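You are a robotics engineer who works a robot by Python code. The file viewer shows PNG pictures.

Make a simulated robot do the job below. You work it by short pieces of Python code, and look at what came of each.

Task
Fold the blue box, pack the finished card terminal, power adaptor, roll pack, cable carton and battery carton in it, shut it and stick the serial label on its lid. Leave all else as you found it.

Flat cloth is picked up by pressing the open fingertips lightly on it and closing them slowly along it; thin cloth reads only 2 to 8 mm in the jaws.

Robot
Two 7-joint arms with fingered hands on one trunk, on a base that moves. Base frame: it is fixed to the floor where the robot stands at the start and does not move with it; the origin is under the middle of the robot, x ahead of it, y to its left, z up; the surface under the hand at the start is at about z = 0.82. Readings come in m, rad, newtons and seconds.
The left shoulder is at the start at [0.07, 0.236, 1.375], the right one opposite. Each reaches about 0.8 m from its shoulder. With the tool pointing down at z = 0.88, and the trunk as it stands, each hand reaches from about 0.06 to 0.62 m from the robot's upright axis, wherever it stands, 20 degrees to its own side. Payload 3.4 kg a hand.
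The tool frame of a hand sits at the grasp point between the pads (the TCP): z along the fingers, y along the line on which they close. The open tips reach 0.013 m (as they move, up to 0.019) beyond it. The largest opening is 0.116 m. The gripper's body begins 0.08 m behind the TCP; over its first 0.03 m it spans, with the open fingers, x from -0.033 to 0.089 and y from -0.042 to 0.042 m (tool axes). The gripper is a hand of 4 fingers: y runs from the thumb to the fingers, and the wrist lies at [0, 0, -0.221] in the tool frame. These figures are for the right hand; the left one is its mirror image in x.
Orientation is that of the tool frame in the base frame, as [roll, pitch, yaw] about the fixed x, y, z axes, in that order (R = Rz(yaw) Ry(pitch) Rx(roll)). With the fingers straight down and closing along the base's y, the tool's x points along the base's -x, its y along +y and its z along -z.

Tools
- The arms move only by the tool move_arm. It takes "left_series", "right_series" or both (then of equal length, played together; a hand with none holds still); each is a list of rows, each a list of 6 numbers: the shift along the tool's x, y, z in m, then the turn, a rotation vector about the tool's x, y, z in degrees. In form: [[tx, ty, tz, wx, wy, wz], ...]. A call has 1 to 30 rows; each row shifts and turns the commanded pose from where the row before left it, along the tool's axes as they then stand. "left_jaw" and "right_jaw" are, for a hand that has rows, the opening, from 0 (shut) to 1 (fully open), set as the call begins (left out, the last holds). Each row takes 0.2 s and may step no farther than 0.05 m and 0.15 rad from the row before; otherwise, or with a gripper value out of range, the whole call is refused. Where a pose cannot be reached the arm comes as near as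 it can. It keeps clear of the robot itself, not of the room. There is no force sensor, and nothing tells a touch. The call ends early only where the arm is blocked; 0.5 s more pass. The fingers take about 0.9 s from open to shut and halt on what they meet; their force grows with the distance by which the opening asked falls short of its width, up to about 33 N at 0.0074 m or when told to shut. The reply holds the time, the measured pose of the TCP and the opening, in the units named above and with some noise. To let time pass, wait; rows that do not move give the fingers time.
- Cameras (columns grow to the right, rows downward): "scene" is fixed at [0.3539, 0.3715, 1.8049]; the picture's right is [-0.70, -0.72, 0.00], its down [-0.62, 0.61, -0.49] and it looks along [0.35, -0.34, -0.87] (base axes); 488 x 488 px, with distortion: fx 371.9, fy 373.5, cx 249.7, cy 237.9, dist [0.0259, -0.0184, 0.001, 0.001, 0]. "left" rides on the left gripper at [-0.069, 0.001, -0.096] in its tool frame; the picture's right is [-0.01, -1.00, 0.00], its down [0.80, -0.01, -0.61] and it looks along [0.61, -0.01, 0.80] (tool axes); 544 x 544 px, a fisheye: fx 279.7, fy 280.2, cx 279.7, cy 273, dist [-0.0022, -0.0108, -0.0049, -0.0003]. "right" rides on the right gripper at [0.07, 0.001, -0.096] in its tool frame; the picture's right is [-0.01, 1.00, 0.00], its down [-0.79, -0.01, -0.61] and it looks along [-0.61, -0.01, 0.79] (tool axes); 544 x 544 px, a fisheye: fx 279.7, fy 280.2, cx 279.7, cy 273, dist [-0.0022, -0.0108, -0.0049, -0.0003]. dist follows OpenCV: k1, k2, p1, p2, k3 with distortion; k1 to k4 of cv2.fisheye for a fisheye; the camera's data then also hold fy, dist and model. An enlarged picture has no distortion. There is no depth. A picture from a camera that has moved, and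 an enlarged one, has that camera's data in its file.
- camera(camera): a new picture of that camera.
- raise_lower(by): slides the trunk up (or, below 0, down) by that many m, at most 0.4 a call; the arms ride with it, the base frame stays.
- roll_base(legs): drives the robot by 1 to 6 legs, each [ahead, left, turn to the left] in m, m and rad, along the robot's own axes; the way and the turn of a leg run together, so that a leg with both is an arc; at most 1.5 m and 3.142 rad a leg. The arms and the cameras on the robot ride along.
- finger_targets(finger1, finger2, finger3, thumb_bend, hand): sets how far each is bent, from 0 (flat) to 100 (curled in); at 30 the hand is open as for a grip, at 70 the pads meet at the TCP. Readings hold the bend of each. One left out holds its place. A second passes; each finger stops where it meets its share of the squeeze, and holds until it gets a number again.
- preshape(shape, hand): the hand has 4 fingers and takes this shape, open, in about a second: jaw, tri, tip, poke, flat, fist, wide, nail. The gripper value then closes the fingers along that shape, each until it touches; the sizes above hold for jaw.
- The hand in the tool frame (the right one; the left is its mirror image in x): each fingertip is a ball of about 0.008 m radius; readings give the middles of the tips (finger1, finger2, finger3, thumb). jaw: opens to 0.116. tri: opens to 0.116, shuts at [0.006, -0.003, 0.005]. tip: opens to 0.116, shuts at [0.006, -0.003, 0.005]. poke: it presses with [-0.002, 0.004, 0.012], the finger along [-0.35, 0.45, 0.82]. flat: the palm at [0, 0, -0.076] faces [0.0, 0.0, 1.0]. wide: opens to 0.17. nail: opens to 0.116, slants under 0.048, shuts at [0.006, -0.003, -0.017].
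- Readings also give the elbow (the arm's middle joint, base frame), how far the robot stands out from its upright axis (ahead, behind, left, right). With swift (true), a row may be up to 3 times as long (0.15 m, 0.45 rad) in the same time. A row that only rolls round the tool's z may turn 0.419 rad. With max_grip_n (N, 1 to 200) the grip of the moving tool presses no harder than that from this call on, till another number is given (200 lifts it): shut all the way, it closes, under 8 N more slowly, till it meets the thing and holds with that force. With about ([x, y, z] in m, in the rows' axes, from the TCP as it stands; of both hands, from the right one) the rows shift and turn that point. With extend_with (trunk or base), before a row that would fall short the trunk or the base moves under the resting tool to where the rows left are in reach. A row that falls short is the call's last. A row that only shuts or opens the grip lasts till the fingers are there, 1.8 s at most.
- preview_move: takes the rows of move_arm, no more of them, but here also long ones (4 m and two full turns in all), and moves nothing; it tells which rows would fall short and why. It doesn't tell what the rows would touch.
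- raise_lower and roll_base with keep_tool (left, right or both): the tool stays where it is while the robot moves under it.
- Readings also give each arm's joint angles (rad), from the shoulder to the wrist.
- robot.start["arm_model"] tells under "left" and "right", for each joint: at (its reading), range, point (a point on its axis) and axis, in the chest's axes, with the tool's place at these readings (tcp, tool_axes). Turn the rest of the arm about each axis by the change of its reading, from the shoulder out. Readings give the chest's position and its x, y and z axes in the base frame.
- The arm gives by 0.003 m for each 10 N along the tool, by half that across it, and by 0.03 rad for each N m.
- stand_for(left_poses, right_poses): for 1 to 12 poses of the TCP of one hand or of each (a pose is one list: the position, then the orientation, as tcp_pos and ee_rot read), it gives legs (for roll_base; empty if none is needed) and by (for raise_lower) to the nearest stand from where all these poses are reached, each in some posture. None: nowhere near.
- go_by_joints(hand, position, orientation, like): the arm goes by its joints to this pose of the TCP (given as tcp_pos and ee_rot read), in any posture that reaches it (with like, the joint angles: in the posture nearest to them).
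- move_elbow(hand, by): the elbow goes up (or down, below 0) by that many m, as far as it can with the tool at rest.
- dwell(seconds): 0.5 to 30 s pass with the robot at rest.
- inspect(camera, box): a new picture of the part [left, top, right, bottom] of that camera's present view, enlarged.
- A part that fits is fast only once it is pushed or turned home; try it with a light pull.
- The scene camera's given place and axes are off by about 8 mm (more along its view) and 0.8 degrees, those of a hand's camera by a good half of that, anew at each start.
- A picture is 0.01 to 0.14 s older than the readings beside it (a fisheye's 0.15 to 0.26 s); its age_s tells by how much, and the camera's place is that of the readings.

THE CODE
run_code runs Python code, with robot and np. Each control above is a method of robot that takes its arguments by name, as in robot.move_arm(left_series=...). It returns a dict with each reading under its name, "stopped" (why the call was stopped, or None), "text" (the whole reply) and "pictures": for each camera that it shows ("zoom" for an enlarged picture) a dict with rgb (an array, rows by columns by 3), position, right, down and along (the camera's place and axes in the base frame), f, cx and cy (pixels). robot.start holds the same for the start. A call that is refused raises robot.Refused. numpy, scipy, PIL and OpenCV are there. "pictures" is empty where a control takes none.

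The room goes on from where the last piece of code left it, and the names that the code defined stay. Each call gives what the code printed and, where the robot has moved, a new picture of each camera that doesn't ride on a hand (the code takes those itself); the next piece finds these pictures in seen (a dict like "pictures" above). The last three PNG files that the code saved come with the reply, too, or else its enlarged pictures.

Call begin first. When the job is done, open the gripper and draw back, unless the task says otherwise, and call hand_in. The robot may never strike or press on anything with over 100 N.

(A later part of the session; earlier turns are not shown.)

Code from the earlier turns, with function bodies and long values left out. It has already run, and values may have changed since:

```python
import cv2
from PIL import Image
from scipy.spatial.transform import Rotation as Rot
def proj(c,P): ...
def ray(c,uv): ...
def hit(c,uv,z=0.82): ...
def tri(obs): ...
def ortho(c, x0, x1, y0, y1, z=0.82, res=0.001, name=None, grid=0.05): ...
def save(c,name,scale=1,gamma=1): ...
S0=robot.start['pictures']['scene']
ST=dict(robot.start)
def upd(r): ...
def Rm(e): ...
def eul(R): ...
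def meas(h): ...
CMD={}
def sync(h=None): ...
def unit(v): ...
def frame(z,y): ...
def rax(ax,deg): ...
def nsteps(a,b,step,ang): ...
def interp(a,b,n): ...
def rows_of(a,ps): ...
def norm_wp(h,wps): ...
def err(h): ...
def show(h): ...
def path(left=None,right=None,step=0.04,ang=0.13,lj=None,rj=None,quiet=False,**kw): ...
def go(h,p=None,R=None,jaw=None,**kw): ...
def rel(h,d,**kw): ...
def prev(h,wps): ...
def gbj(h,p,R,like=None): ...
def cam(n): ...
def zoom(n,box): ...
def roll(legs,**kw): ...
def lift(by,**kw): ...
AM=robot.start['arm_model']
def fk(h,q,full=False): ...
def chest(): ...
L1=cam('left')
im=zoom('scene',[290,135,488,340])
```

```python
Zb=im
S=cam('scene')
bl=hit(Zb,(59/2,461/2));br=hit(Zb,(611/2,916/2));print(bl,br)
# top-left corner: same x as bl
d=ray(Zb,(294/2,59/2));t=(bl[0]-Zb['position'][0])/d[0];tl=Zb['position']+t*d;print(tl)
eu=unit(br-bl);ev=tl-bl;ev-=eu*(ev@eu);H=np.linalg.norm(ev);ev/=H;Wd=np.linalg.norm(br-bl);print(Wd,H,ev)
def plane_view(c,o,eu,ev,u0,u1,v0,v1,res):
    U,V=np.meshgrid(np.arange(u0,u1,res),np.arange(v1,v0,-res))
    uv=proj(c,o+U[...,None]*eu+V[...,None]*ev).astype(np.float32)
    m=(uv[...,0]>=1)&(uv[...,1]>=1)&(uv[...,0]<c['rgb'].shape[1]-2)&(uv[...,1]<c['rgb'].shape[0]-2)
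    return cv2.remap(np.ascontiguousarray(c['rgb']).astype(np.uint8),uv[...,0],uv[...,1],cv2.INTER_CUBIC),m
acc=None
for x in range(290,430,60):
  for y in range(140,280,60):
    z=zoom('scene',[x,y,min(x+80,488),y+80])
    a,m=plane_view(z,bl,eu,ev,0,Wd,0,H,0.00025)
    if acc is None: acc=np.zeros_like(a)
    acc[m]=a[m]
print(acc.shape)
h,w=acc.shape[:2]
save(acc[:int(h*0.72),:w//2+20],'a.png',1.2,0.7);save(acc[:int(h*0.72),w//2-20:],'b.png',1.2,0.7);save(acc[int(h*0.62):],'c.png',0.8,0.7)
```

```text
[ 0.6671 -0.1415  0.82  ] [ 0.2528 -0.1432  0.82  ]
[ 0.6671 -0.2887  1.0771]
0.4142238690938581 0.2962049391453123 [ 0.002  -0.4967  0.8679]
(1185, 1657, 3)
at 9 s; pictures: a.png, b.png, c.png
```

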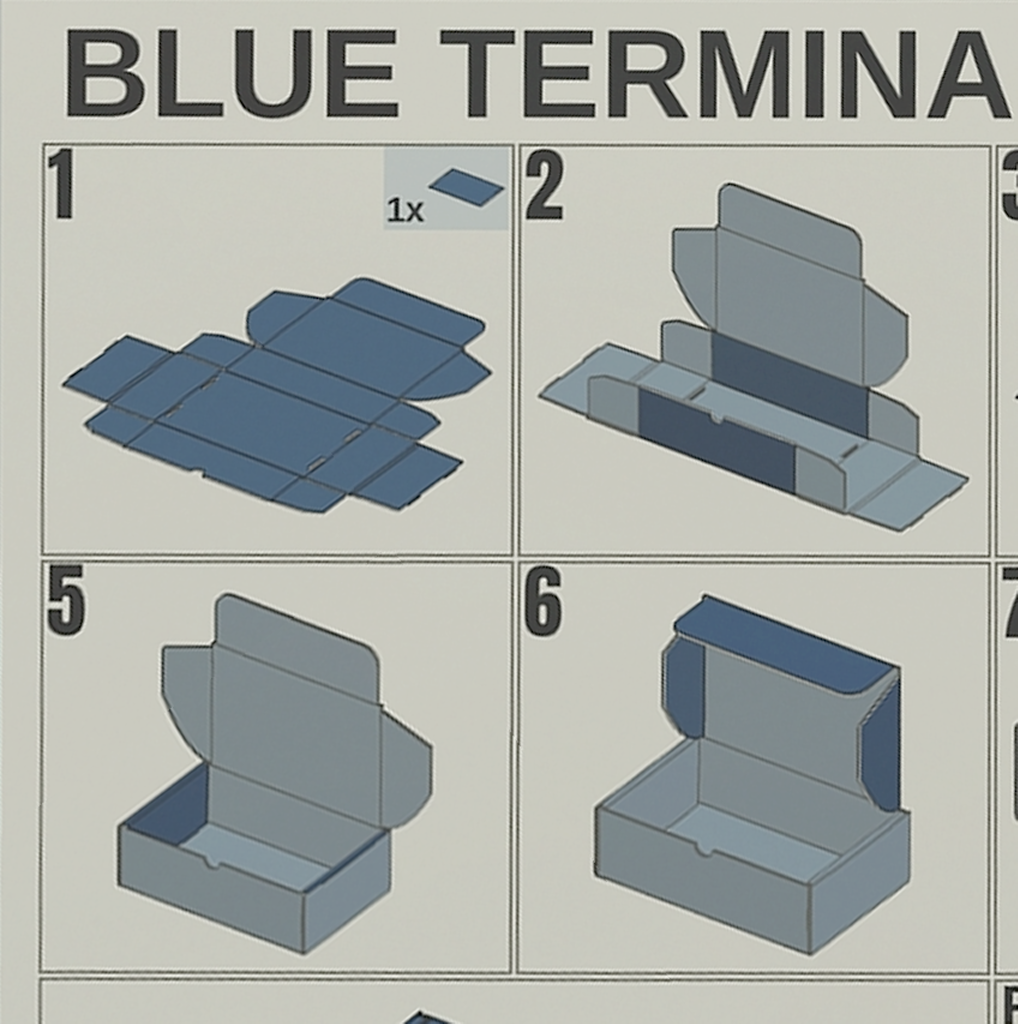

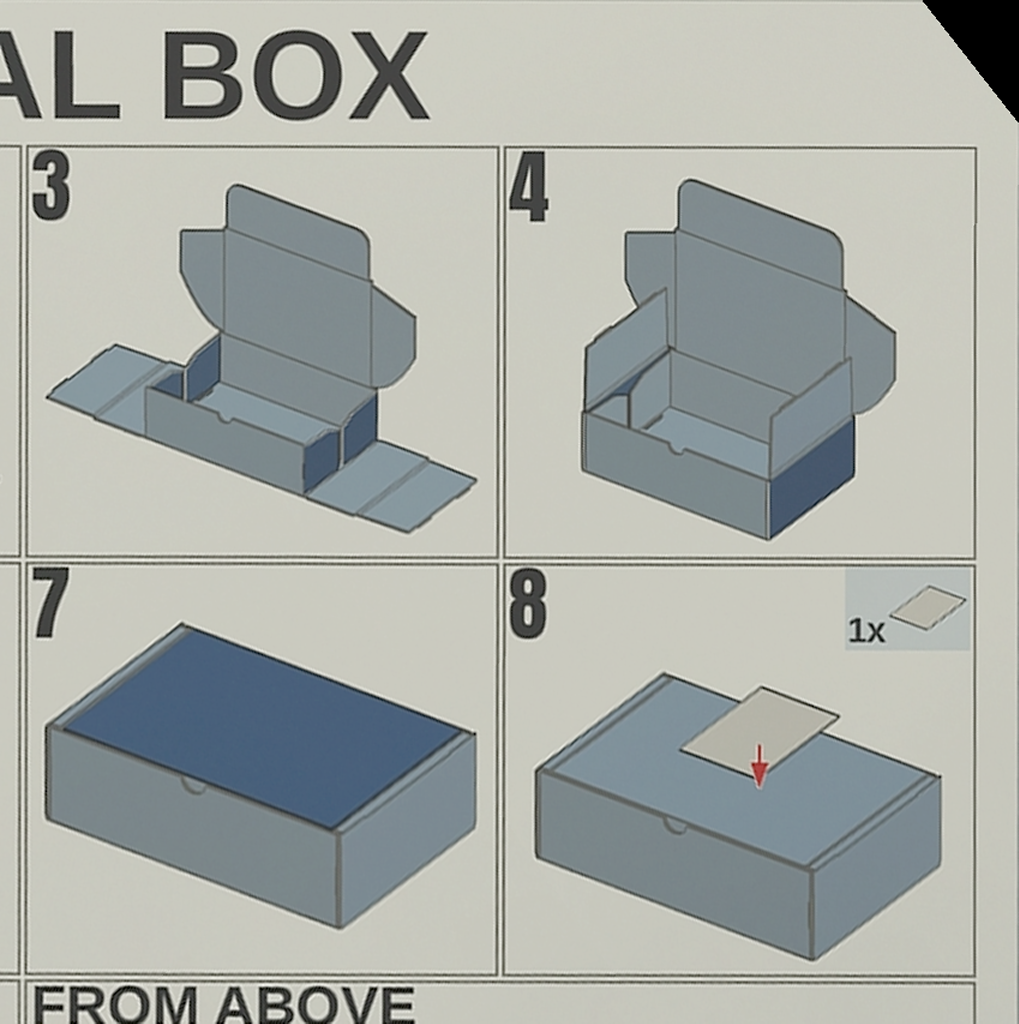

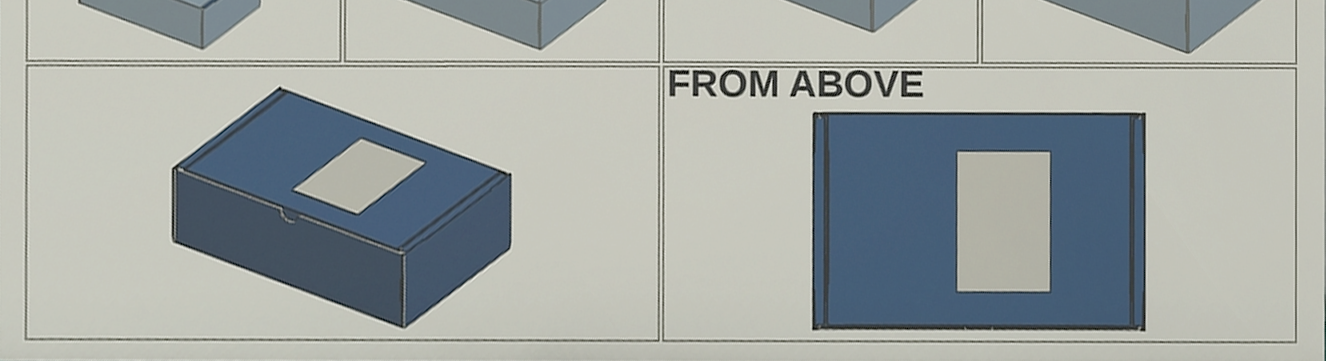

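```python
def mosaic(x0,x1,y0,y1,z=0.82,res=0.0006,name=None,tile=90,gamma=0.7,grid=0.05,flip=False):
    S=cam('scene')
    c=proj(S,np.array([[x,y,z] for x in(x0,x1) for y in(y0,y1)]))
    lo=np.clip(c.min(0)-3,0,488);hi=np.clip(c.max(0)+3,0,488)
    acc=None;o=np.array([0,0,z])
    for u in np.arange(lo[0],hi[0],tile-10):
        for v in np.arange(lo[1],hi[1],tile-10):
            u_=int(min(u,488-tile));v_=int(min(v,488-tile))
            pc=np.array([hit(S,(a,b),z) for a in(u_,u_+tile) for b in(v_,v_+tile)])
            if pc[:,0].max()<x0 or pc[:,0].min()>x1 or pc[:,1].max()<y0 or pc[:,1].min()>y1: continue
            zz=zoom('scene',[u_,v_,u_+tile,v_+tile])
            a,m=plane_view(zz,o,np.array([1,0,0.]),np.array([0,1.,0]),x0,x1,y0,y1,res)
            if acc is None: acc=np.zeros_like(a)
            acc[m]=a[m]
    im=(255*(acc/255.)**gamma).astype(np.uint8)
    if grid:
        for gx in np.arange(np.ceil(x0/grid)*grid,x1,grid):
            i=int(round((gx-x0)/res)); cv2.putText(im,'%.2f'%gx,(i-14,12),0,0.35,(255,255,0),1)
            for gy in np.arange(np.ceil(y0/grid)*grid,y1,grid):
                j=int(round((y1-gy)/res)); cv2.circle(im,(i,j),1,(255,255,0),-1)
        for gy in np.arange(np.ceil(y0/grid)*grid,y1,grid):
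            j=int(round((y1-gy)/res)); cv2.putText(im,'%.2f'%gy,(2,j+4),0,0.35,(255,255,0),1)
    if name: Image.fromarray(im).save(name)
    return acc
M0=mosaic(0.62,1.36,-0.38,0.32,res=0.0006,name='m.png')
```

```text
at 9 s; pictures: m.png
```

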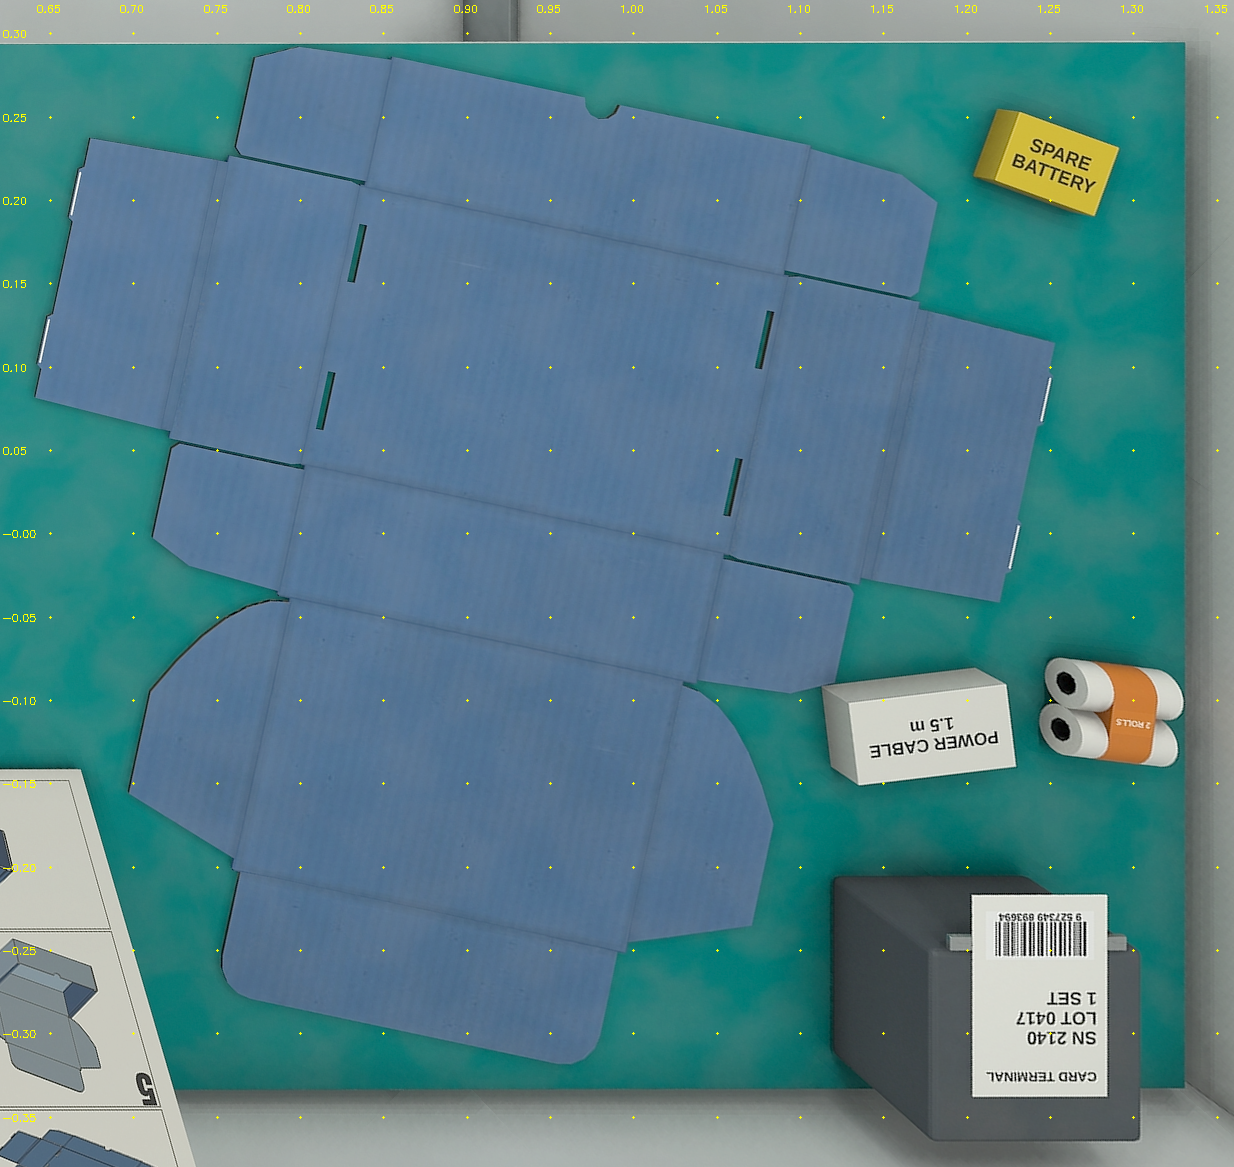

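```python
def base_to(x,y,th,**kw):
    bx,by,bt=ST['robot x, y, heading']
    c,s=np.cos(bt),np.sin(bt);dx,dy=x-bx,y-by
    legs=[]
    if np.hypot(dx,dy)>0.003: legs.append([float(c*dx+s*dy),float(-s*dx+c*dy),0.])
    dt=(th-bt+np.pi)%(2*np.pi)-np.pi
    if abs(dt)>0.004: legs.append([0.,0.,float(dt)])
    if legs: return roll(legs,**kw)
base_to(-0.77,0.09,0)
base_to(-0.77,0.7,0)
L1=cam('left');ortho(L1,-2.0,1.0,-0.6,2.4,z=0,res=0.0035,name='a.png',grid=0.25)
R1=cam('right');ortho(R1,-1.0,2.0,-0.6,2.4,z=0,res=0.0035,name='b.png',grid=0.25)
```

```text
base [-0.7626, 0.0908, 0.001] stopped None out [0.493, 0.263, 0.502, 0.358]
base [-0.775, 0.685, 0.013] stopped None out [0.494, 0.263, 0.503, 0.357]
at 15 s; pictures: scene, a.png, b.png
```

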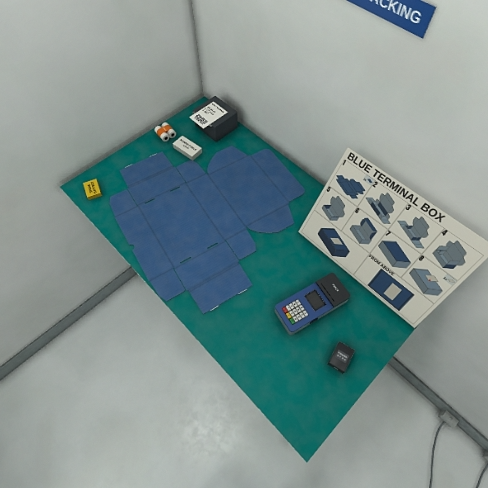

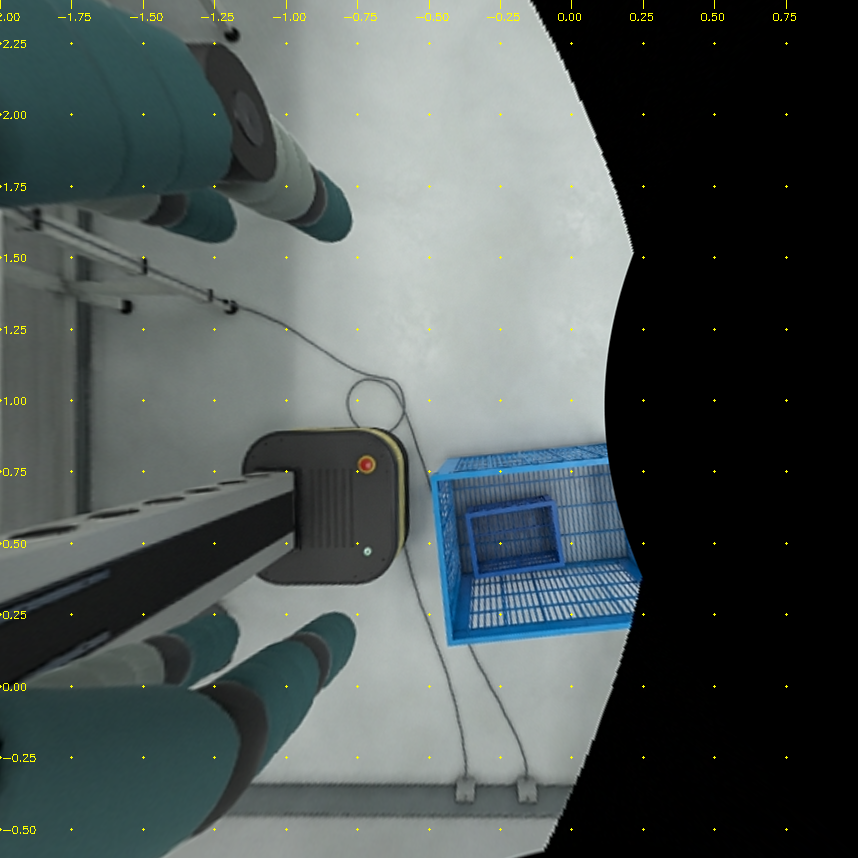

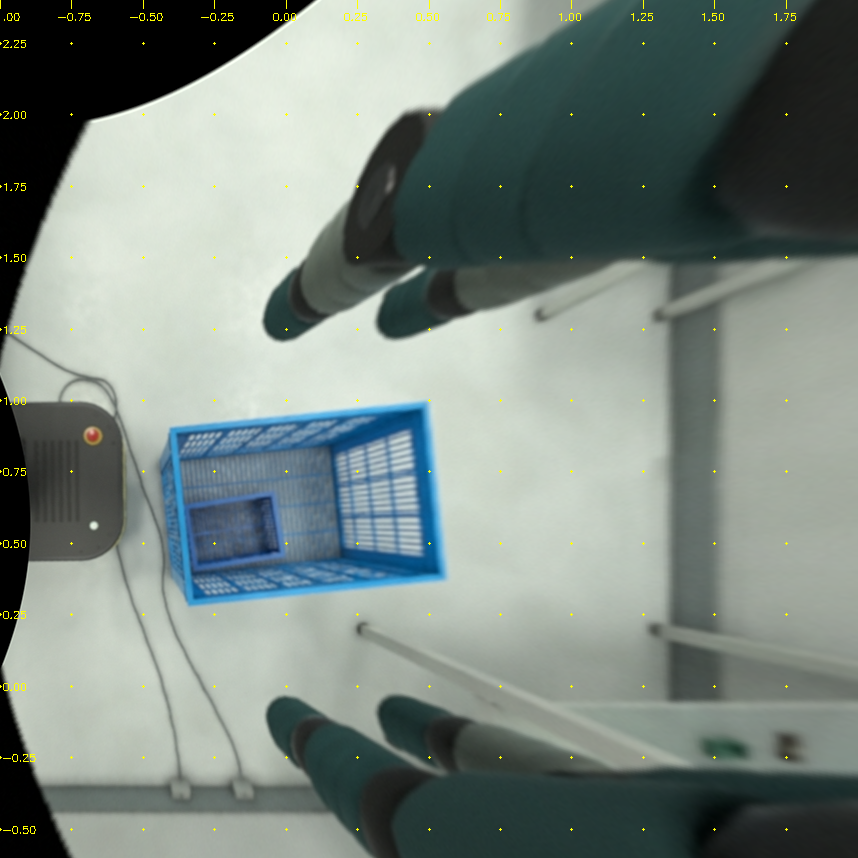

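```python
base_to(-0.77,1.22,0)
base_to(-0.05,1.22,0)
R1=cam('right');save(R1,'r.png',1.5)
ortho(R1,-0.5,2.0,-0.1,2.4,z=0,res=0.0035,name='b.png',grid=0.25)
```

```text
base [-0.7728, 1.2096, 0.022] stopped None out [0.494, 0.263, 0.503, 0.357]
base [-0.0245, 1.2219, 0.004] stopped None out [0.494, 0.263, 0.502, 0.358]
at 25 s; pictures: scene, r.png, b.png
```

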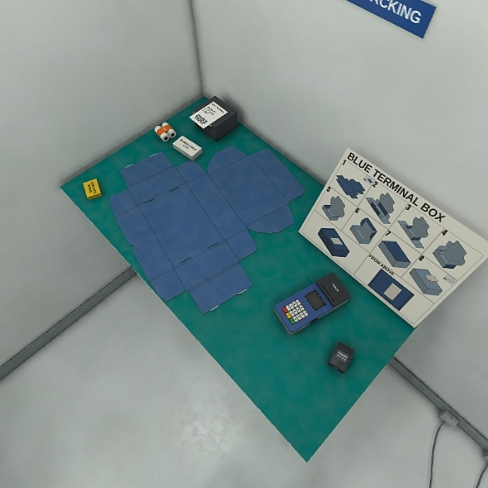

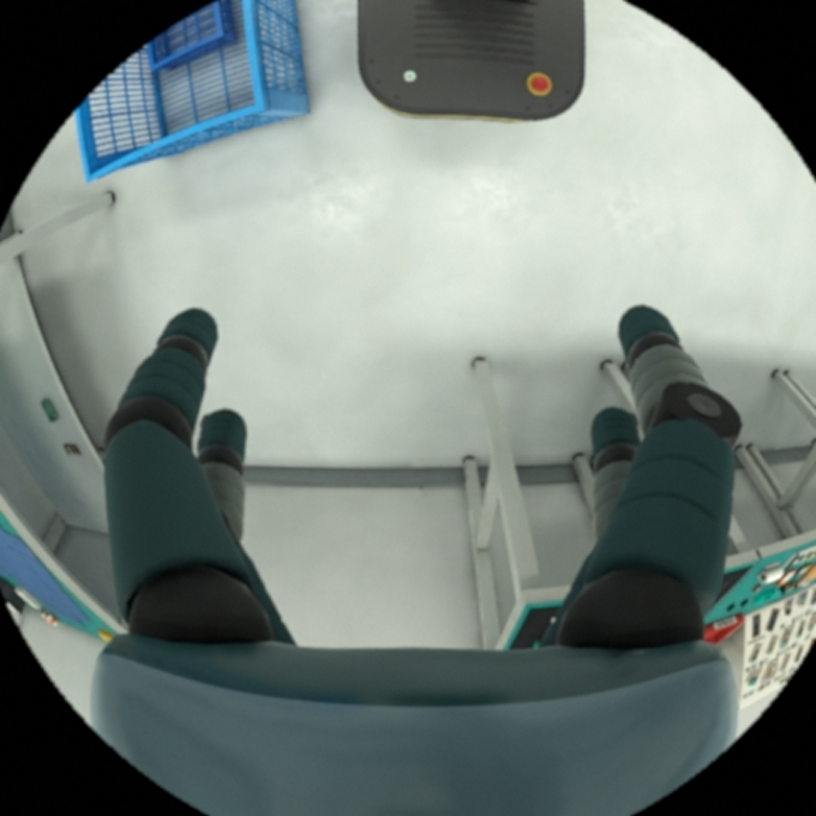

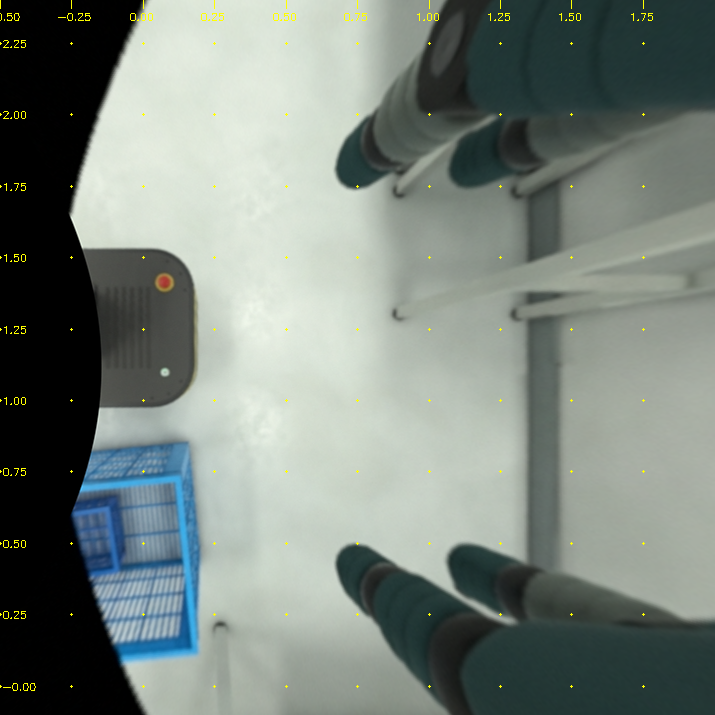

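```python
base_to(0.1,1.22,-np.pi/2)
base_to(0.52,1.18,-np.pi/2)
base_to(0.54,0.88,-np.pi/2)
base_to(0.78,0.80,-np.pi/2)
show('left');show('right')
```

```text
base [0.1002, 1.2206, -1.575] stopped None out [0.495, 0.263, 0.502, 0.358]
base [0.5289, 1.188, -1.563] stopped None out [0.495, 0.263, 0.503, 0.357]
base [0.5333, 0.8885, -1.583] stopped None out [0.496, 0.263, 0.502, 0.358]
base [0.7792, 0.7949, -1.573] stopped None out [0.494, 0.263, 0.502, 0.358]
left p [1.0319 0.3952 1.102 ] z [ 0.  0. -1.] y [ 1. -0.  0.] err mm [0. 0. 0.] deg [0. 0. 0.] gap 0.1159 q [ 0.43  0.8  -0.42  2.13  1.02 -2.02  2.33]
right p [0.6654 0.4745 0.9933] z [ 0.01 -0.01 -1.  ] y [ 1.   -0.    0.01] err mm [0. 0. 0.] deg [0. 0. 0.] gap 0.1158 q [-0.02  0.26 -0.55  2.19  0.24 -2.   -0.89]
at 38 s; pictures: scene
```

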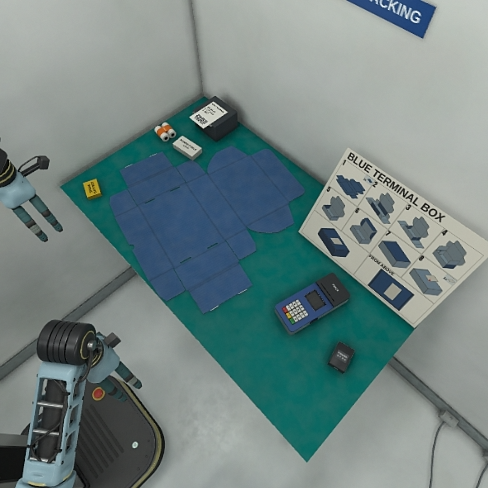

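```python
def shape(h,s): return upd(robot.preshape(shape=s,hand=h))
def jaw(h,v,n=1,**kw):
    return upd(robot.move_arm(**{h+'_series':[[0]*6]*n,h+'_jaw':float(v)},**kw))
def fing(h,f1=None,f2=None,f3=None,th=None):
    a={k:float(v) for k,v in(('finger1',f1),('finger2',f2),('finger3',f3),('thumb_bend',th)) if v is not None}
    return upd(robot.finger_targets(hand=h,**a))
def tips(h,world=False):
    t=np.array(ST[h+'_fingertips'])
    if world: p,R=meas(h);return p+t@R.T
    return t
def zat(P,size=90,n='scene',c=None):
    c=c or (S0 if n=='scene' else cam(n))
    W=c['rgb'].shape[0]
    u,v=proj(c,np.array(P,float));u=int(np.clip(u-size/2,0,W-size));v=int(np.clip(v-size/2,0,W-size))
    return zoom(n,[u,v,u+size,v+size])
def tile(ims,name,cols=3,gamma=0.65,scale=1):
    ims=[i['rgb'] if isinstance(i,dict) else i for i in ims]
    h=max(i.shape[0] for i in ims);w=max(i.shape[1] for i in ims)
    ims=[np.pad(i,((0,h-i.shape[0]),(0,w-i.shape[1]),(0,0))) for i in ims]
    while len(ims)%cols: ims.append(np.zeros_like(ims[0]))
    save(np.vstack([np.hstack(ims[i:i+cols]) for i in range(0,len(ims),cols)]),name,scale,gamma)
# present the right hand side-on to the scene camera
go('right',[0.66,0.40,1.0],frame([0,0,-1],[1,0,0]))
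go('left',[0.98,0.36,1.0],frame([0,0,-1],[0.7,0.7,0]))
print(ST['stands out'],ST['left_elbow'])
ims=[]
def snap(tag,h='left'):
    p,R=meas(h);ims.append(zat(p-0.03*R[:,2],85));print(tag,ST[h+'_finger_gap'],ST[h+'_bend'],ST[h+'_fingertips'])
snap('jaw')
shape('left','nail');jaw('left',0.41);snap('nail .41')
jaw('left',0.2);snap('nail .2')
jaw('left',0);snap('nail 0')
shape('left','poke');snap('poke')
shape('left','flat');snap('flat')
shape('left','wide');snap('wide')
shape('left','jaw');jaw('left',0);snap('jaw0')
shape('left','tip');jaw('left',0.3);snap('tip.3')
tile(ims,'a.png',scale=0.85)
```

```text
right p [0.6609 0.4023 1.0003] z [ 0. -0. -1.] y [ 1. -0.  0.] err mm [0.9 2.3 0.3] deg [-0.  -0.1 -0. ] gap 0.1158 q [ 0.21  0.2  -0.5   1.94  0.3  -2.01 -0.97]
left p [0.9786 0.3599 0.9982] z [ 0.  0. -1.] y [0.71 0.71 0.  ] err mm [-1.4 -0.1 -1.8] deg [ 0.1 -0.1 -0. ] gap 0.1159 q [ 0.4   0.55 -0.58  1.84  0.69 -1.84  3.02]
[0.51, 0.263, 0.44, 0.34] [1.1465, 0.6098, 1.1641]
jaw 0.1159 [30.0, 30.0, 30.0, 30.0] [[-0.0197, 0.0659, 0.0053], [0.0191, 0.0655, 0.0057], [0.0193, -0.0664, 0.0052], [-0.02, -0.0665, 0.0049]]
nail .41 0.0478 [58.0, 58.0, 59.0, 48.0] [[-0.0193, 0.0284, -0.0126], [0.0188, 0.0276, -0.0131], [0.0195, -0.0277, -0.0133], [-0.019, -0.0285, -0.0146]]
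nail .2 0.0222 [70.0, 70.0, 70.0, 48.0] [[-0.0189, 0.0156, -0.0201], [0.0189, 0.0163, -0.0199], [0.0191, -0.0156, -0.018], [-0.0187, -0.0177, -0.019]]
nail 0 0.0 [77.0, 77.0, 77.0, 56.0] [[-0.0182, 0.0048, -0.0194], [0.0191, 0.0047, -0.0187], [0.0191, -0.0037, -0.0177], [-0.0194, -0.0046, -0.0186]]
poke 0.0 [73.0, 73.0, 73.0, 28.0] [[-0.0191, 0.0116, -0.0186], [0.0185, 0.0112, -0.018], [0.019, -0.0122, -0.0176], [-0.0039, 0.0034, 0.0064]]
flat 0.0 [58.0, 64.0, 64.0, 0.0] [[-0.0193, 0.0196, 0.0139], [0.0186, 0.0116, 0.0131], [0.0194, -0.0111, 0.013], [-0.0089, 0.0189, 0.0021]]
wide 0.1675 [2.0, 3.0, 3.0, 9.0] [[-0.0187, 0.0901, -0.0085], [0.0187, 0.0894, -0.0089], [0.0198, -0.0897, -0.0086], [-0.0174, -0.0873, -0.0073]]
jaw0 0.0 [70.0, 71.0, 71.0, 70.0] [[-0.0191, 0.007, 0.0034], [0.0182, 0.0051, 0.0046], [0.019, -0.0063, 0.0037], [-0.0184, -0.0026, 0.0041]]
tip.3 0.035 [58.0, 58.0, 59.0, 58.0] [[-0.0188, 0.0254, 0.0036], [0.0195, 0.0246, 0.0037], [0.0186, -0.0238, 0.0046], [-0.0177, -0.0252, 0.0036]]
at 59 s; pictures: scene, a.png
```

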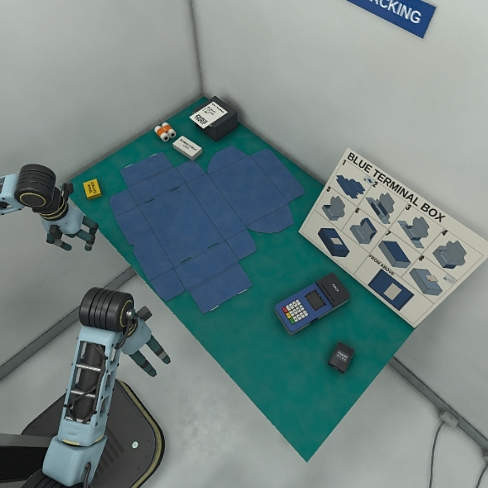

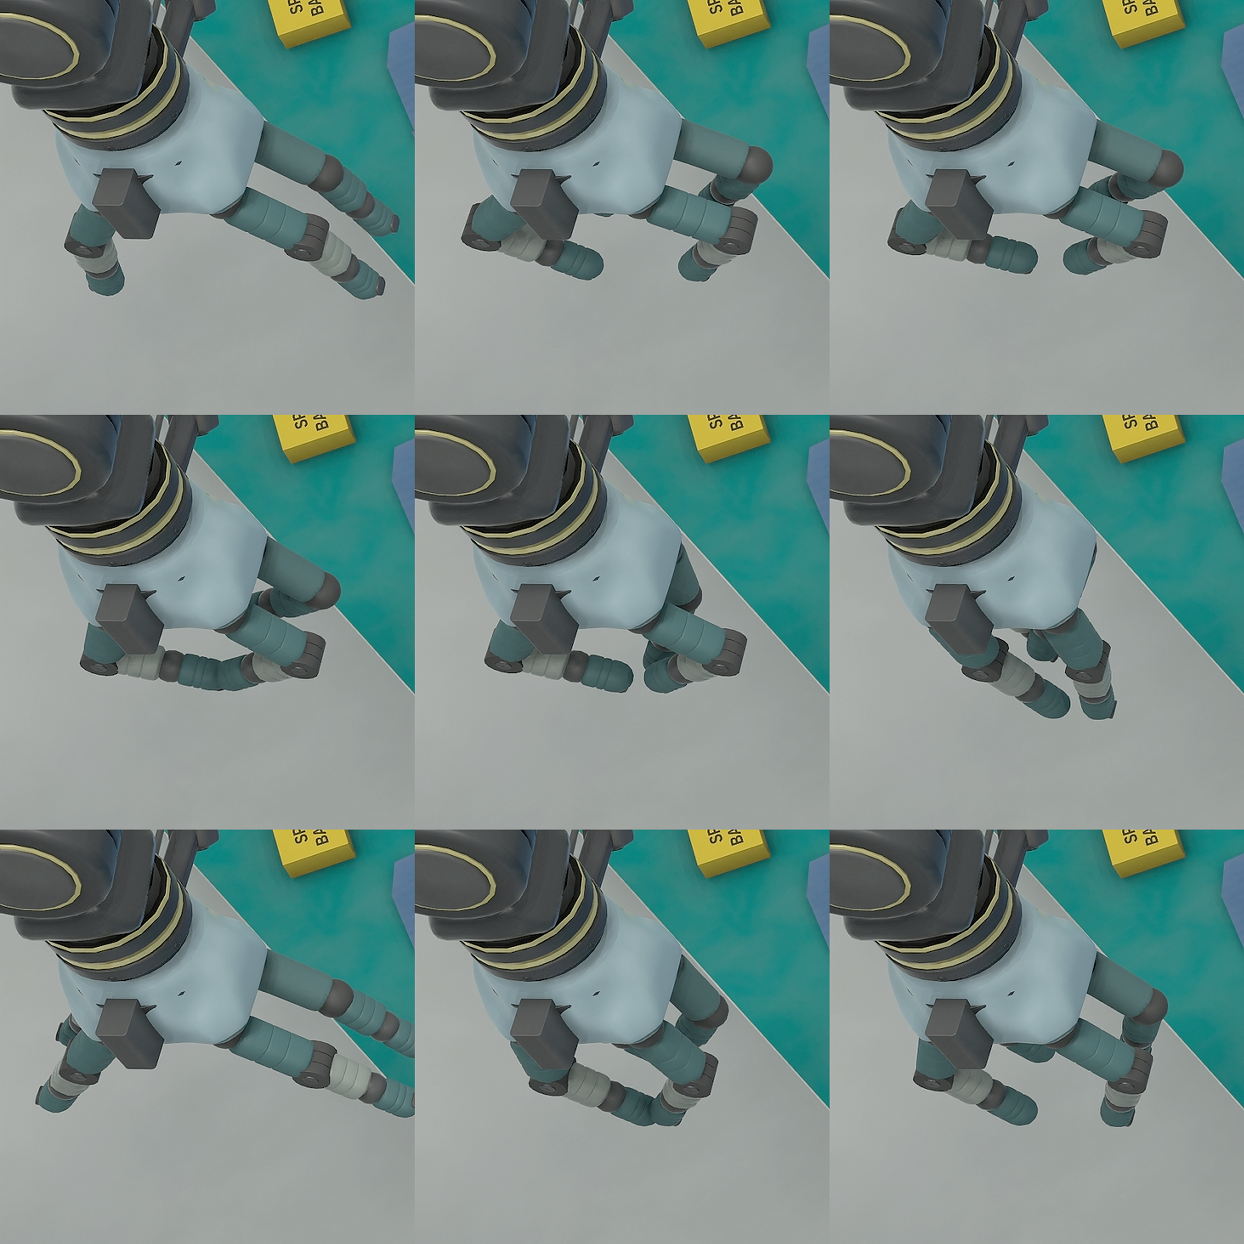

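```python
shape('left','jaw')
FT={}
for b in [0,15,30,45,60,70,80,90,100]:
    fing('left',b,30,30,30);FT[b]=ST['left_fingertips'][0];print(b,ST['left_bend'],FT[b])
shape('left','jaw')
def dn(deg): # tool down, tool y at this world heading
    return frame([0,0,-1],[np.cos(np.radians(deg)),np.sin(np.radians(deg)),0])
path(left=[(None,dn(-30)),(None,dn(-110)),([0.97,0.38,1.0],dn(-180))])
print(ST['stands out'])
base_to(0.87,0.56,-np.pi/2)
L=cam('left');R=cam('right');tile([L,R],'a.png',2,0.8)
```

```text
0 [1.0, 30.0, 30.0, 24.0] [-0.0185, 0.0906, -0.0112]
15 [14.0, 30.0, 30.0, 24.0] [-0.0196, 0.0801, -0.0014]
30 [29.0, 30.0, 30.0, 24.0] [-0.019, 0.0668, 0.0053]
45 [41.0, 30.0, 30.0, 24.0] [-0.0199, 0.05, 0.0065]
60 [60.0, 30.0, 30.0, 24.0] [-0.0188, 0.0229, 0.0052]
70 [70.0, 30.0, 30.0, 24.0] [-0.0189, 0.0088, 0.0044]
80 [80.0, 30.0, 30.0, 24.0] [-0.0185, -0.0064, -0.007]
90 [89.0, 30.0, 30.0, 24.0] [-0.0184, -0.017, -0.0207]
100 [100.0, 30.0, 30.0, 24.0] [-0.0188, -0.0207, -0.0421]
left p [0.9683 0.3811 0.9994] z [ 0. -0. -1.] y [-1. -0. -0.] err mm [-1.7  1.1 -0.6] deg [-0.1 -0.   0.1] gap 0.1158 q [ 0.8   0.85 -1.17  1.93  1.04 -1.54 -0.58]
[0.462, 0.263, 0.497, 0.339]
base [0.8725, 0.5681, -1.572] stopped None out [0.462, 0.263, 0.497, 0.34]
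at 80 s; pictures: scene, a.png
```

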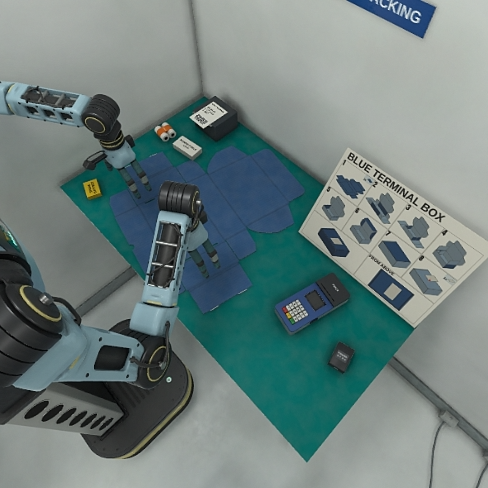

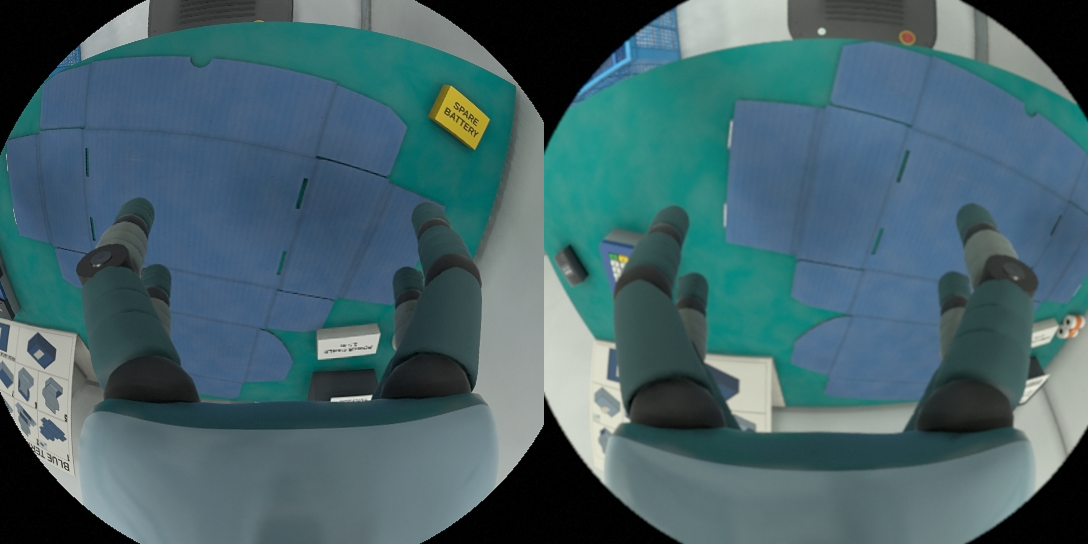

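```python
roll([[0,-0.08,0]])
print(ST['left_elbow'])
def elbow(h,by):
    r=upd(robot.move_elbow(hand=h,by=by));print(h,'elbow',ST[h+'_elbow'],r['stopped'],ST['stands out'],np.round(ST[h+'_joint angles'],2));return r
elbow('left',-0.06)
go('left',[1.0,0.15,0.97]);go('right',[0.76,0.17,0.97])
print(ST['stands out'],ST['left_elbow'])
L=cam('left');R=cam('right')
a=ortho(L,0.70,1.25,-0.1,0.32,res=0.0006,name='a.png');b=ortho(R,0.55,1.10,-0.1,0.32,res=0.0006,name='b.png')
```

```text
base [0.7925, 0.5666, -1.571] stopped None out [0.463, 0.263, 0.498, 0.338]
[1.2195, 0.3446, 1.2456]
left elbow [1.1929, 0.3771, 1.1894] None [0.465, 0.263, 0.472, 0.34] [ 0.48  0.7  -0.78  1.92  0.84 -1.74 -0.74]
left p [0.998  0.1492 0.9697] z [-0.  0. -1.] y [-1. -0.  0.] err mm [-2.  -0.8 -0.3] deg [-0.   0.1 -0.1] gap 0.1158 q [ 0.45  0.72 -0.79  1.85  0.82 -1.65 -0.79]
right p [0.7587 0.1701 0.9685] z [ 0.  0. -1.] y [1. 0. 0.] err mm [-1.3  0.1 -1.5] deg [ 0.  -0.1 -0. ] gap 0.1158 q [ 0.28  0.03 -0.67  1.71  0.2  -1.9  -0.86]
[0.468, 0.263, 0.479, 0.3] [1.197, 0.3859, 1.1856]
at 86 s; pictures: scene, a.png, b.png
```

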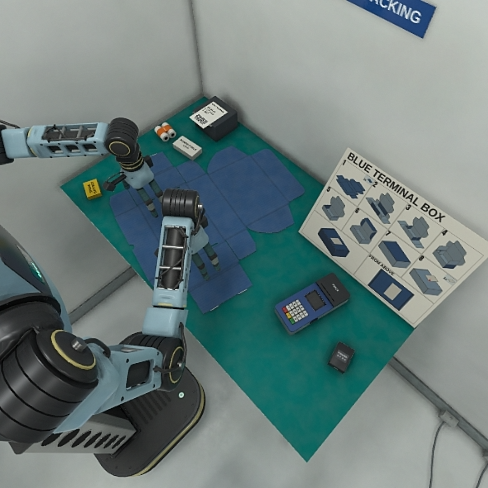

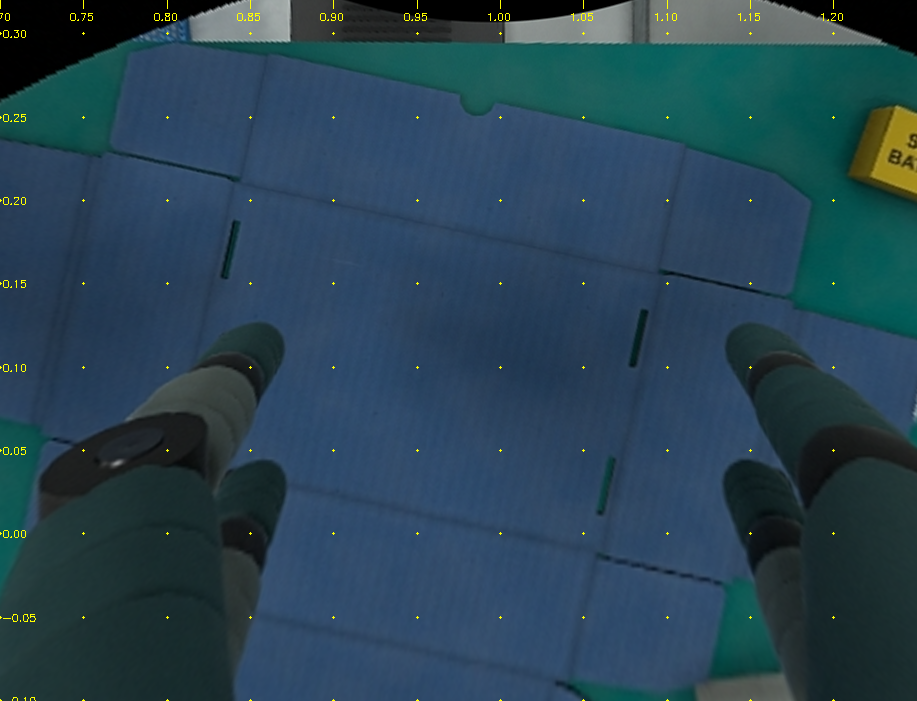

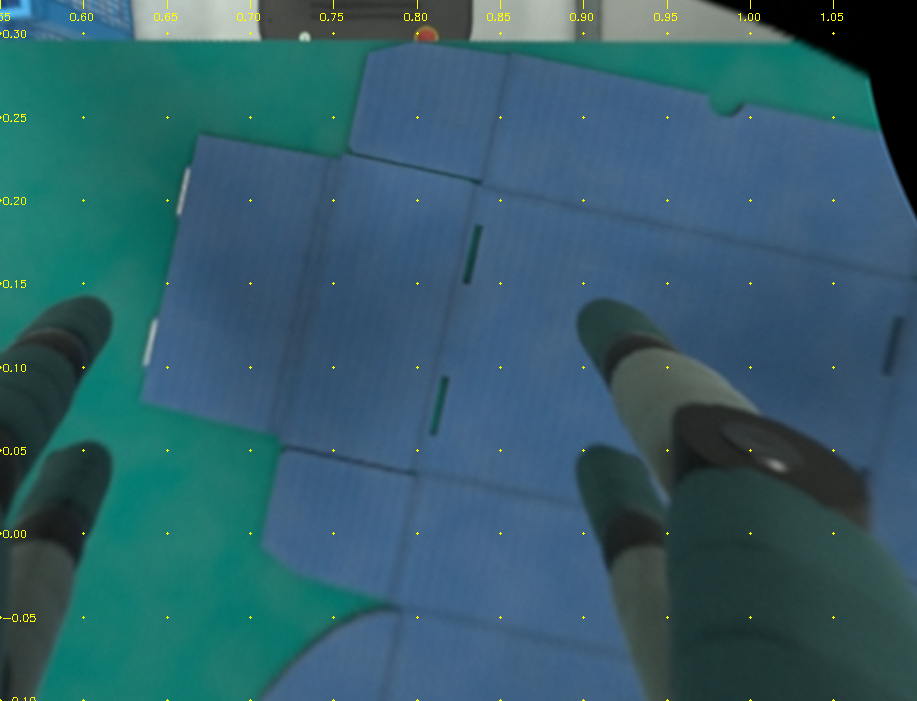

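```python
A=[]
for i in range(6):
    r=upd(robot.dwell(seconds=0.5));A.append(np.r_[ST['left_tcp_pos'],ST['right_tcp_pos'],ST['right_ee_rot'],ST['chest position']])
print(np.array(A))
print(robot.camera(camera='left').keys())
sync()
go('right',[0.88,0.11,0.86],dn(-11.8))
for z in np.arange(0.842,0.829,-0.002):
    go('right',[0.88,0.11,z],quiet=True)
    print(round(z,4),ST['right_tcp_pos'],tips('right',True)[:,2],ST['right_finger_gap'])
go('right',[0.88,0.11,0.86])
```

```text
[[0.998  0.1497 0.9693 0.7584 0.1702 0.9685 3.139  0.     1.572  0.7955 0.5629 1.3768]
 [0.9972 0.1497 0.9697 0.7584 0.1702 0.9686 3.139  0.     1.572  0.7954 0.5629 1.3768]
 [0.9972 0.1497 0.9697 0.7584 0.1702 0.9686 3.139  0.     1.572  0.7954 0.5629 1.3768]
 [0.9971 0.1497 0.9697 0.7584 0.1702 0.9686 3.139  0.     1.572  0.7954 0.5629 1.3768]
 [0.9971 0.1497 0.9697 0.7584 0.1702 0.9686 3.139  0.     1.572  0.7954 0.5629 1.3768]
 [0.9971 0.1497 0.9697 0.7584 0.1702 0.9686 3.139  0.     1.572  0.7954 0.5629 1.3768]]
dict_keys(['stopped', 'text', 'taken', 'pictures'])
right p [0.8734 0.1142 0.8685] z [ 0. -0. -1.] y [ 0.98 -0.19  0.  ] err mm [-6.6  4.2  8.5] deg [-0.  -0.2  0.8] gap 0.1158 q [ 0.86 -0.28 -1.38  0.59  0.85 -1.22 -0.44]
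0.842 [0.8742, 0.1154, 0.8674] [0.8623 0.8619 0.8622 0.8623] 0.1158
0.84 [0.8739, 0.1146, 0.8654] [0.8603 0.8599 0.8602 0.8603] 0.1158
0.838 [0.8714, 0.1138, 0.8632] [0.8581 0.8577 0.858  0.8581] 0.1158
0.836 [0.8722, 0.1129, 0.8603] [0.8553 0.8549 0.855  0.8551] 0.1158
0.834 [0.872, 0.1132, 0.8599] [0.8549 0.8545 0.8546 0.8547] 0.1158
0.832 [0.8719, 0.1134, 0.8598] [0.8548 0.8544 0.8545 0.8546] 0.1158
0.83 [0.872, 0.1134, 0.8597] [0.8546 0.8542 0.8545 0.8546] 0.1158
right p [0.8715 0.1143 0.8884] z [ 0. -0. -1.] y [ 0.98 -0.19  0.  ] err mm [-8.5  4.3 28.4] deg [-0.2 -0.2  0.8] gap 0.1158 q [ 1.09 -0.2  -1.84  0.77  1.33 -1.12 -0.29]
at 98 s; pictures: scene
```

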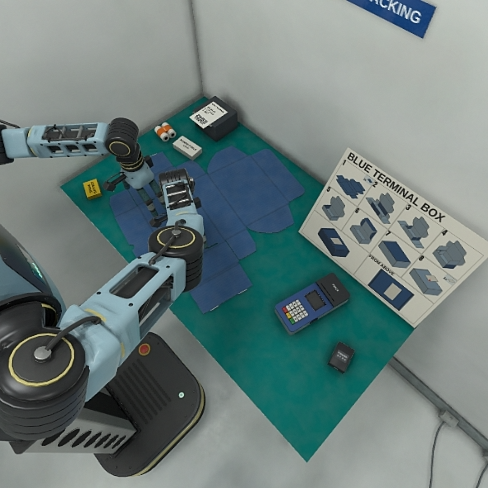

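```python
print(ST['text'][:400])
sync()
r=prev('right',[([0.88,0.11,0.83],None)]);print({k:v for k,v in r.items() if k!='text'})
r=prev('right',[([0.80,0.17,0.95],None)]);print({k:v for k,v in r.items() if k!='text'})
```

```text
clock: 97.9
left_tcp_pos: [0.9969, 0.1495, 0.9697]
left_ee_rot: [3.139, 0.003, -1.569]
left_finger_gap: 0.1158
left_shape: jaw
left_bend: [30.0, 30.0, 30.0, 24.0]
left_fingertips: [[-0.0191, 0.0667, 0.0048], [0.0192, 0.0661, 0.0047], [0.0189, -0.0657, 0.005], [-0.0186, -0.0657, 0.0054]]
left_joint angles: [0.447, 0.721, -0.791, 1.859, 0.815, -1.649, -0.791]
left_elbow: [1.1964, 0.3839, 1.1902]
rig
right hand would fall short: row 1 (row 1: the arm would meet the robot's body; short by 0.033 m and 0.0 rad; the last pose is in reach with the trunk moved by -0.15 m; with extend_with the robot looks for a place from which the rows are in reach)
right fingertips at the last pose, as now bent (base frame): [[0.949, 0.115, 0.825], [0.942, 0.078, 0.825], [0.812, 0.103, 0.825], [0.819, 0.141, 0.825]]
{'stopped': None, 'right hand would fall short': "row 1 (row 1: the arm would meet the robot's body; short by 0.033 m and 0.0 rad; the last pose is in reach with the trunk moved by -0.15 m; with extend_with the robot looks for a place from which the rows are in reach)", 'right fingertips at the last pose, as now bent (base frame)': [[0.949, 0.115, 0.825], [0.942, 0.078, 0.825], [0.812, 0.103, 0.825], [0.819, 0.141, 0.825]], 'pictures': {}}
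every row is in reach
right fingertips at the last pose, as now bent (base frame): [[0.869, 0.175, 0.946], [0.862, 0.138, 0.946], [0.732, 0.163, 0.946], [0.74, 0.201, 0.946]]
{'stopped': None, 'every row is in reach': '', 'right fingertips at the last pose, as now bent (base frame)': [[0.869, 0.175, 0.946], [0.862, 0.138, 0.946], [0.732, 0.163, 0.946], [0.74, 0.201, 0.946]], 'pictures': {}}
at 98 s; pictures: scene
```

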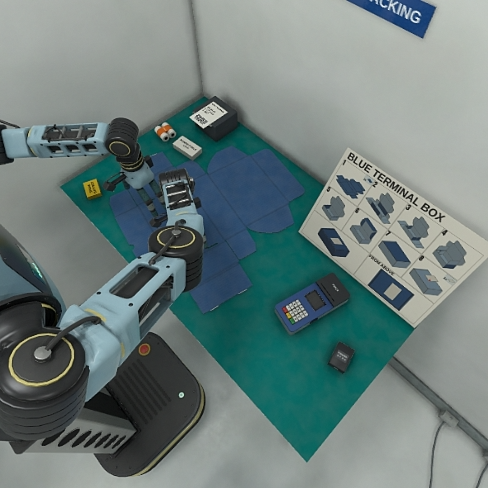

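```python
def clear():
    x,y,t=ST['robot x, y, heading'];return round(1.36-(x+ST['stands out'][2]),3)
def extra(r):
    ks=[k for k in r if k not in robot.start and k not in('pictures','text')]
    return {k:r[k] for k in ks}
def path(left=None,right=None,step=0.04,ang=0.13,lj=None,rj=None,quiet=False,check=True,dry=False,**kw):
    W={h:norm_wp(h,w) for h,w in(('left',left),('right',right)) if w is not None}
    m=max(len(w) for w in W.values())
    for h in W: W[h]=W[h]+[W[h][-1]]*(m-len(W[h]))
    P={h:[] for h in W};cur={h:CMD[h] for h in W}
    for i in range(m):
        n=max(nsteps(cur[h],W[h][i],step,ang) for h in W)
        for h in W: P[h]+=interp(cur[h],W[h][i],n);cur[h]=W[h][i]
    N=len(next(iter(P.values())))
    if check or dry:
        idx=sorted(set(np.linspace(0,N-1,min(N,30)).round().astype(int)))
        r=robot.preview_move(**{h+'_series':rows_of(CMD[h],[P[h][i] for i in idx]) for h in W})
        if 'fall short' in r['text']:
            msg=[l for l in r['text'].split('\n') if 'fingertips' not in l]
            if dry: print(len(idx),msg);return False
            raise RuntimeError('PREVIEW(%d rows) %s'%(len(idx),msg))
        if dry: print('in reach');return True
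    for s in range(0,N,30):
        a={}
        for h in W: a[h+'_series']=rows_of(CMD[h],P[h][s:s+30])
        if s==0:
            if lj is not None: a['left_jaw']=float(lj)
            if rj is not None: a['right_jaw']=float(rj)
        r=upd(robot.move_arm(**a,**kw))
        for h in W: CMD[h]=P[h][s:s+30][-1]
        ex=extra(r)
        if ex: print('EXTRA',ex)
        if r['stopped'] or 'short' in r['text']:
            for h in W: show(h);sync(h)
            raise RuntimeError('STOPPED %s | %s'%(r['stopped'],[l for l in r['text'].split('\n') if 'short' in l]))
    if not quiet:
        for h in W: show(h)
    if clear()<0.04: print('WALL clearance',clear())
    return True
go('right',[0.76,0.18,0.96])
lift(-0.08,keep_tool='both');print(ST['left_elbow'],ST['right_elbow'],clear())
go('right',[0.80,0.13,0.86],dn(-11.8))
for z in np.arange(0.842,0.829,-0.002):
    go('right',[0.80,0.13,z],quiet=True)
    print(round(z,4),ST['right_tcp_pos'],tips('right',True)[:,2],ST['right_finger_gap'])
go('right',[0.80,0.13,0.86])
```

```text
EXTRA {"right joints allow a turn about the tool's z of": [3.84, -3.142]}
right p [0.7606 0.182  0.9619] z [ 0.01 -0.   -1.  ] y [ 0.98 -0.19  0.01] err mm [0.6 2.  1.9] deg [-0.  -0.2  0. ] gap 0.1158 q [ 1.31  0.38 -1.88  1.74  1.24 -1.21  0.08]
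chest [0.7954, 0.5635, 1.2974] None [-0.803, 0.137]
[1.2036, 0.3696, 1.1245] [0.4681, 0.2398, 1.2593] 0.084
EXTRA {"right joints allow a turn about the tool's z of": [3.142, -2.793]}
right p [0.8023 0.1289 0.8582] z [-0. -0. -1.] y [ 0.98 -0.21 -0.  ] err mm [ 2.3 -1.1 -1.8] deg [-0.2  0.2 -0.2] gap 0.1158 q [ 1.23  0.15 -1.84  1.33  1.3  -1.2  -0.09]
EXTRA {"right joints allow a turn about the tool's z of": [3.665, -2.793]}
0.842 [0.8007, 0.1305, 0.8415] [0.8361 0.8358 0.8366 0.8366] 0.1158
EXTRA {"right joints allow a turn about the tool's z of": [3.665, -2.793]}
0.84 [0.8002, 0.1297, 0.8405] [0.8351 0.8348 0.8356 0.8356] 0.1158
EXTRA {"right joints allow a turn about the tool's z of": [3.665, -2.793]}
0.838 [0.8009, 0.1297, 0.8374] [0.832  0.8317 0.8325 0.8325] 0.1158
EXTRA {"right joints allow a turn about the tool's z of": [3.665, -2.793]}
0.836 [0.8014, 0.1288, 0.8359] [0.8305 0.8302 0.831  0.831 ] 0.1158
EXTRA {"right joints allow a turn about the tool's z of": [3.665, -2.793]}
0.834 [0.8019, 0.1277, 0.8341] [0.8288 0.8285 0.8291 0.8291] 0.1158
EXTRA {"right joints allow a turn about the tool's z of": [3.665, -2.793]}
0.832 [0.801, 0.1286, 0.834] [0.8298 0.8285 0.8291 0.8289] 0.1158
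EXTRA {"right joints allow a turn about the tool's z of": [3.665, -2.793]}
0.83 [0.8009, 0.1284, 0.8338] [0.8296 0.8305 0.8289 0.8287] 0.1158
EXTRA {"right joints allow a turn about the tool's z of": [3.142, -2.793]}
right p [0.8022 0.1289 0.8583] z [-0.   -0.01 -1.  ] y [ 0.98 -0.21 -0.  ] err mm [ 2.2 -1.1 -1.7] deg [-0.3  0.1 -0.2] gap 0.1158 q [ 1.25  0.16 -1.86  1.34  1.31 -1.18 -0.08]
at 108 s; pictures: scene
```

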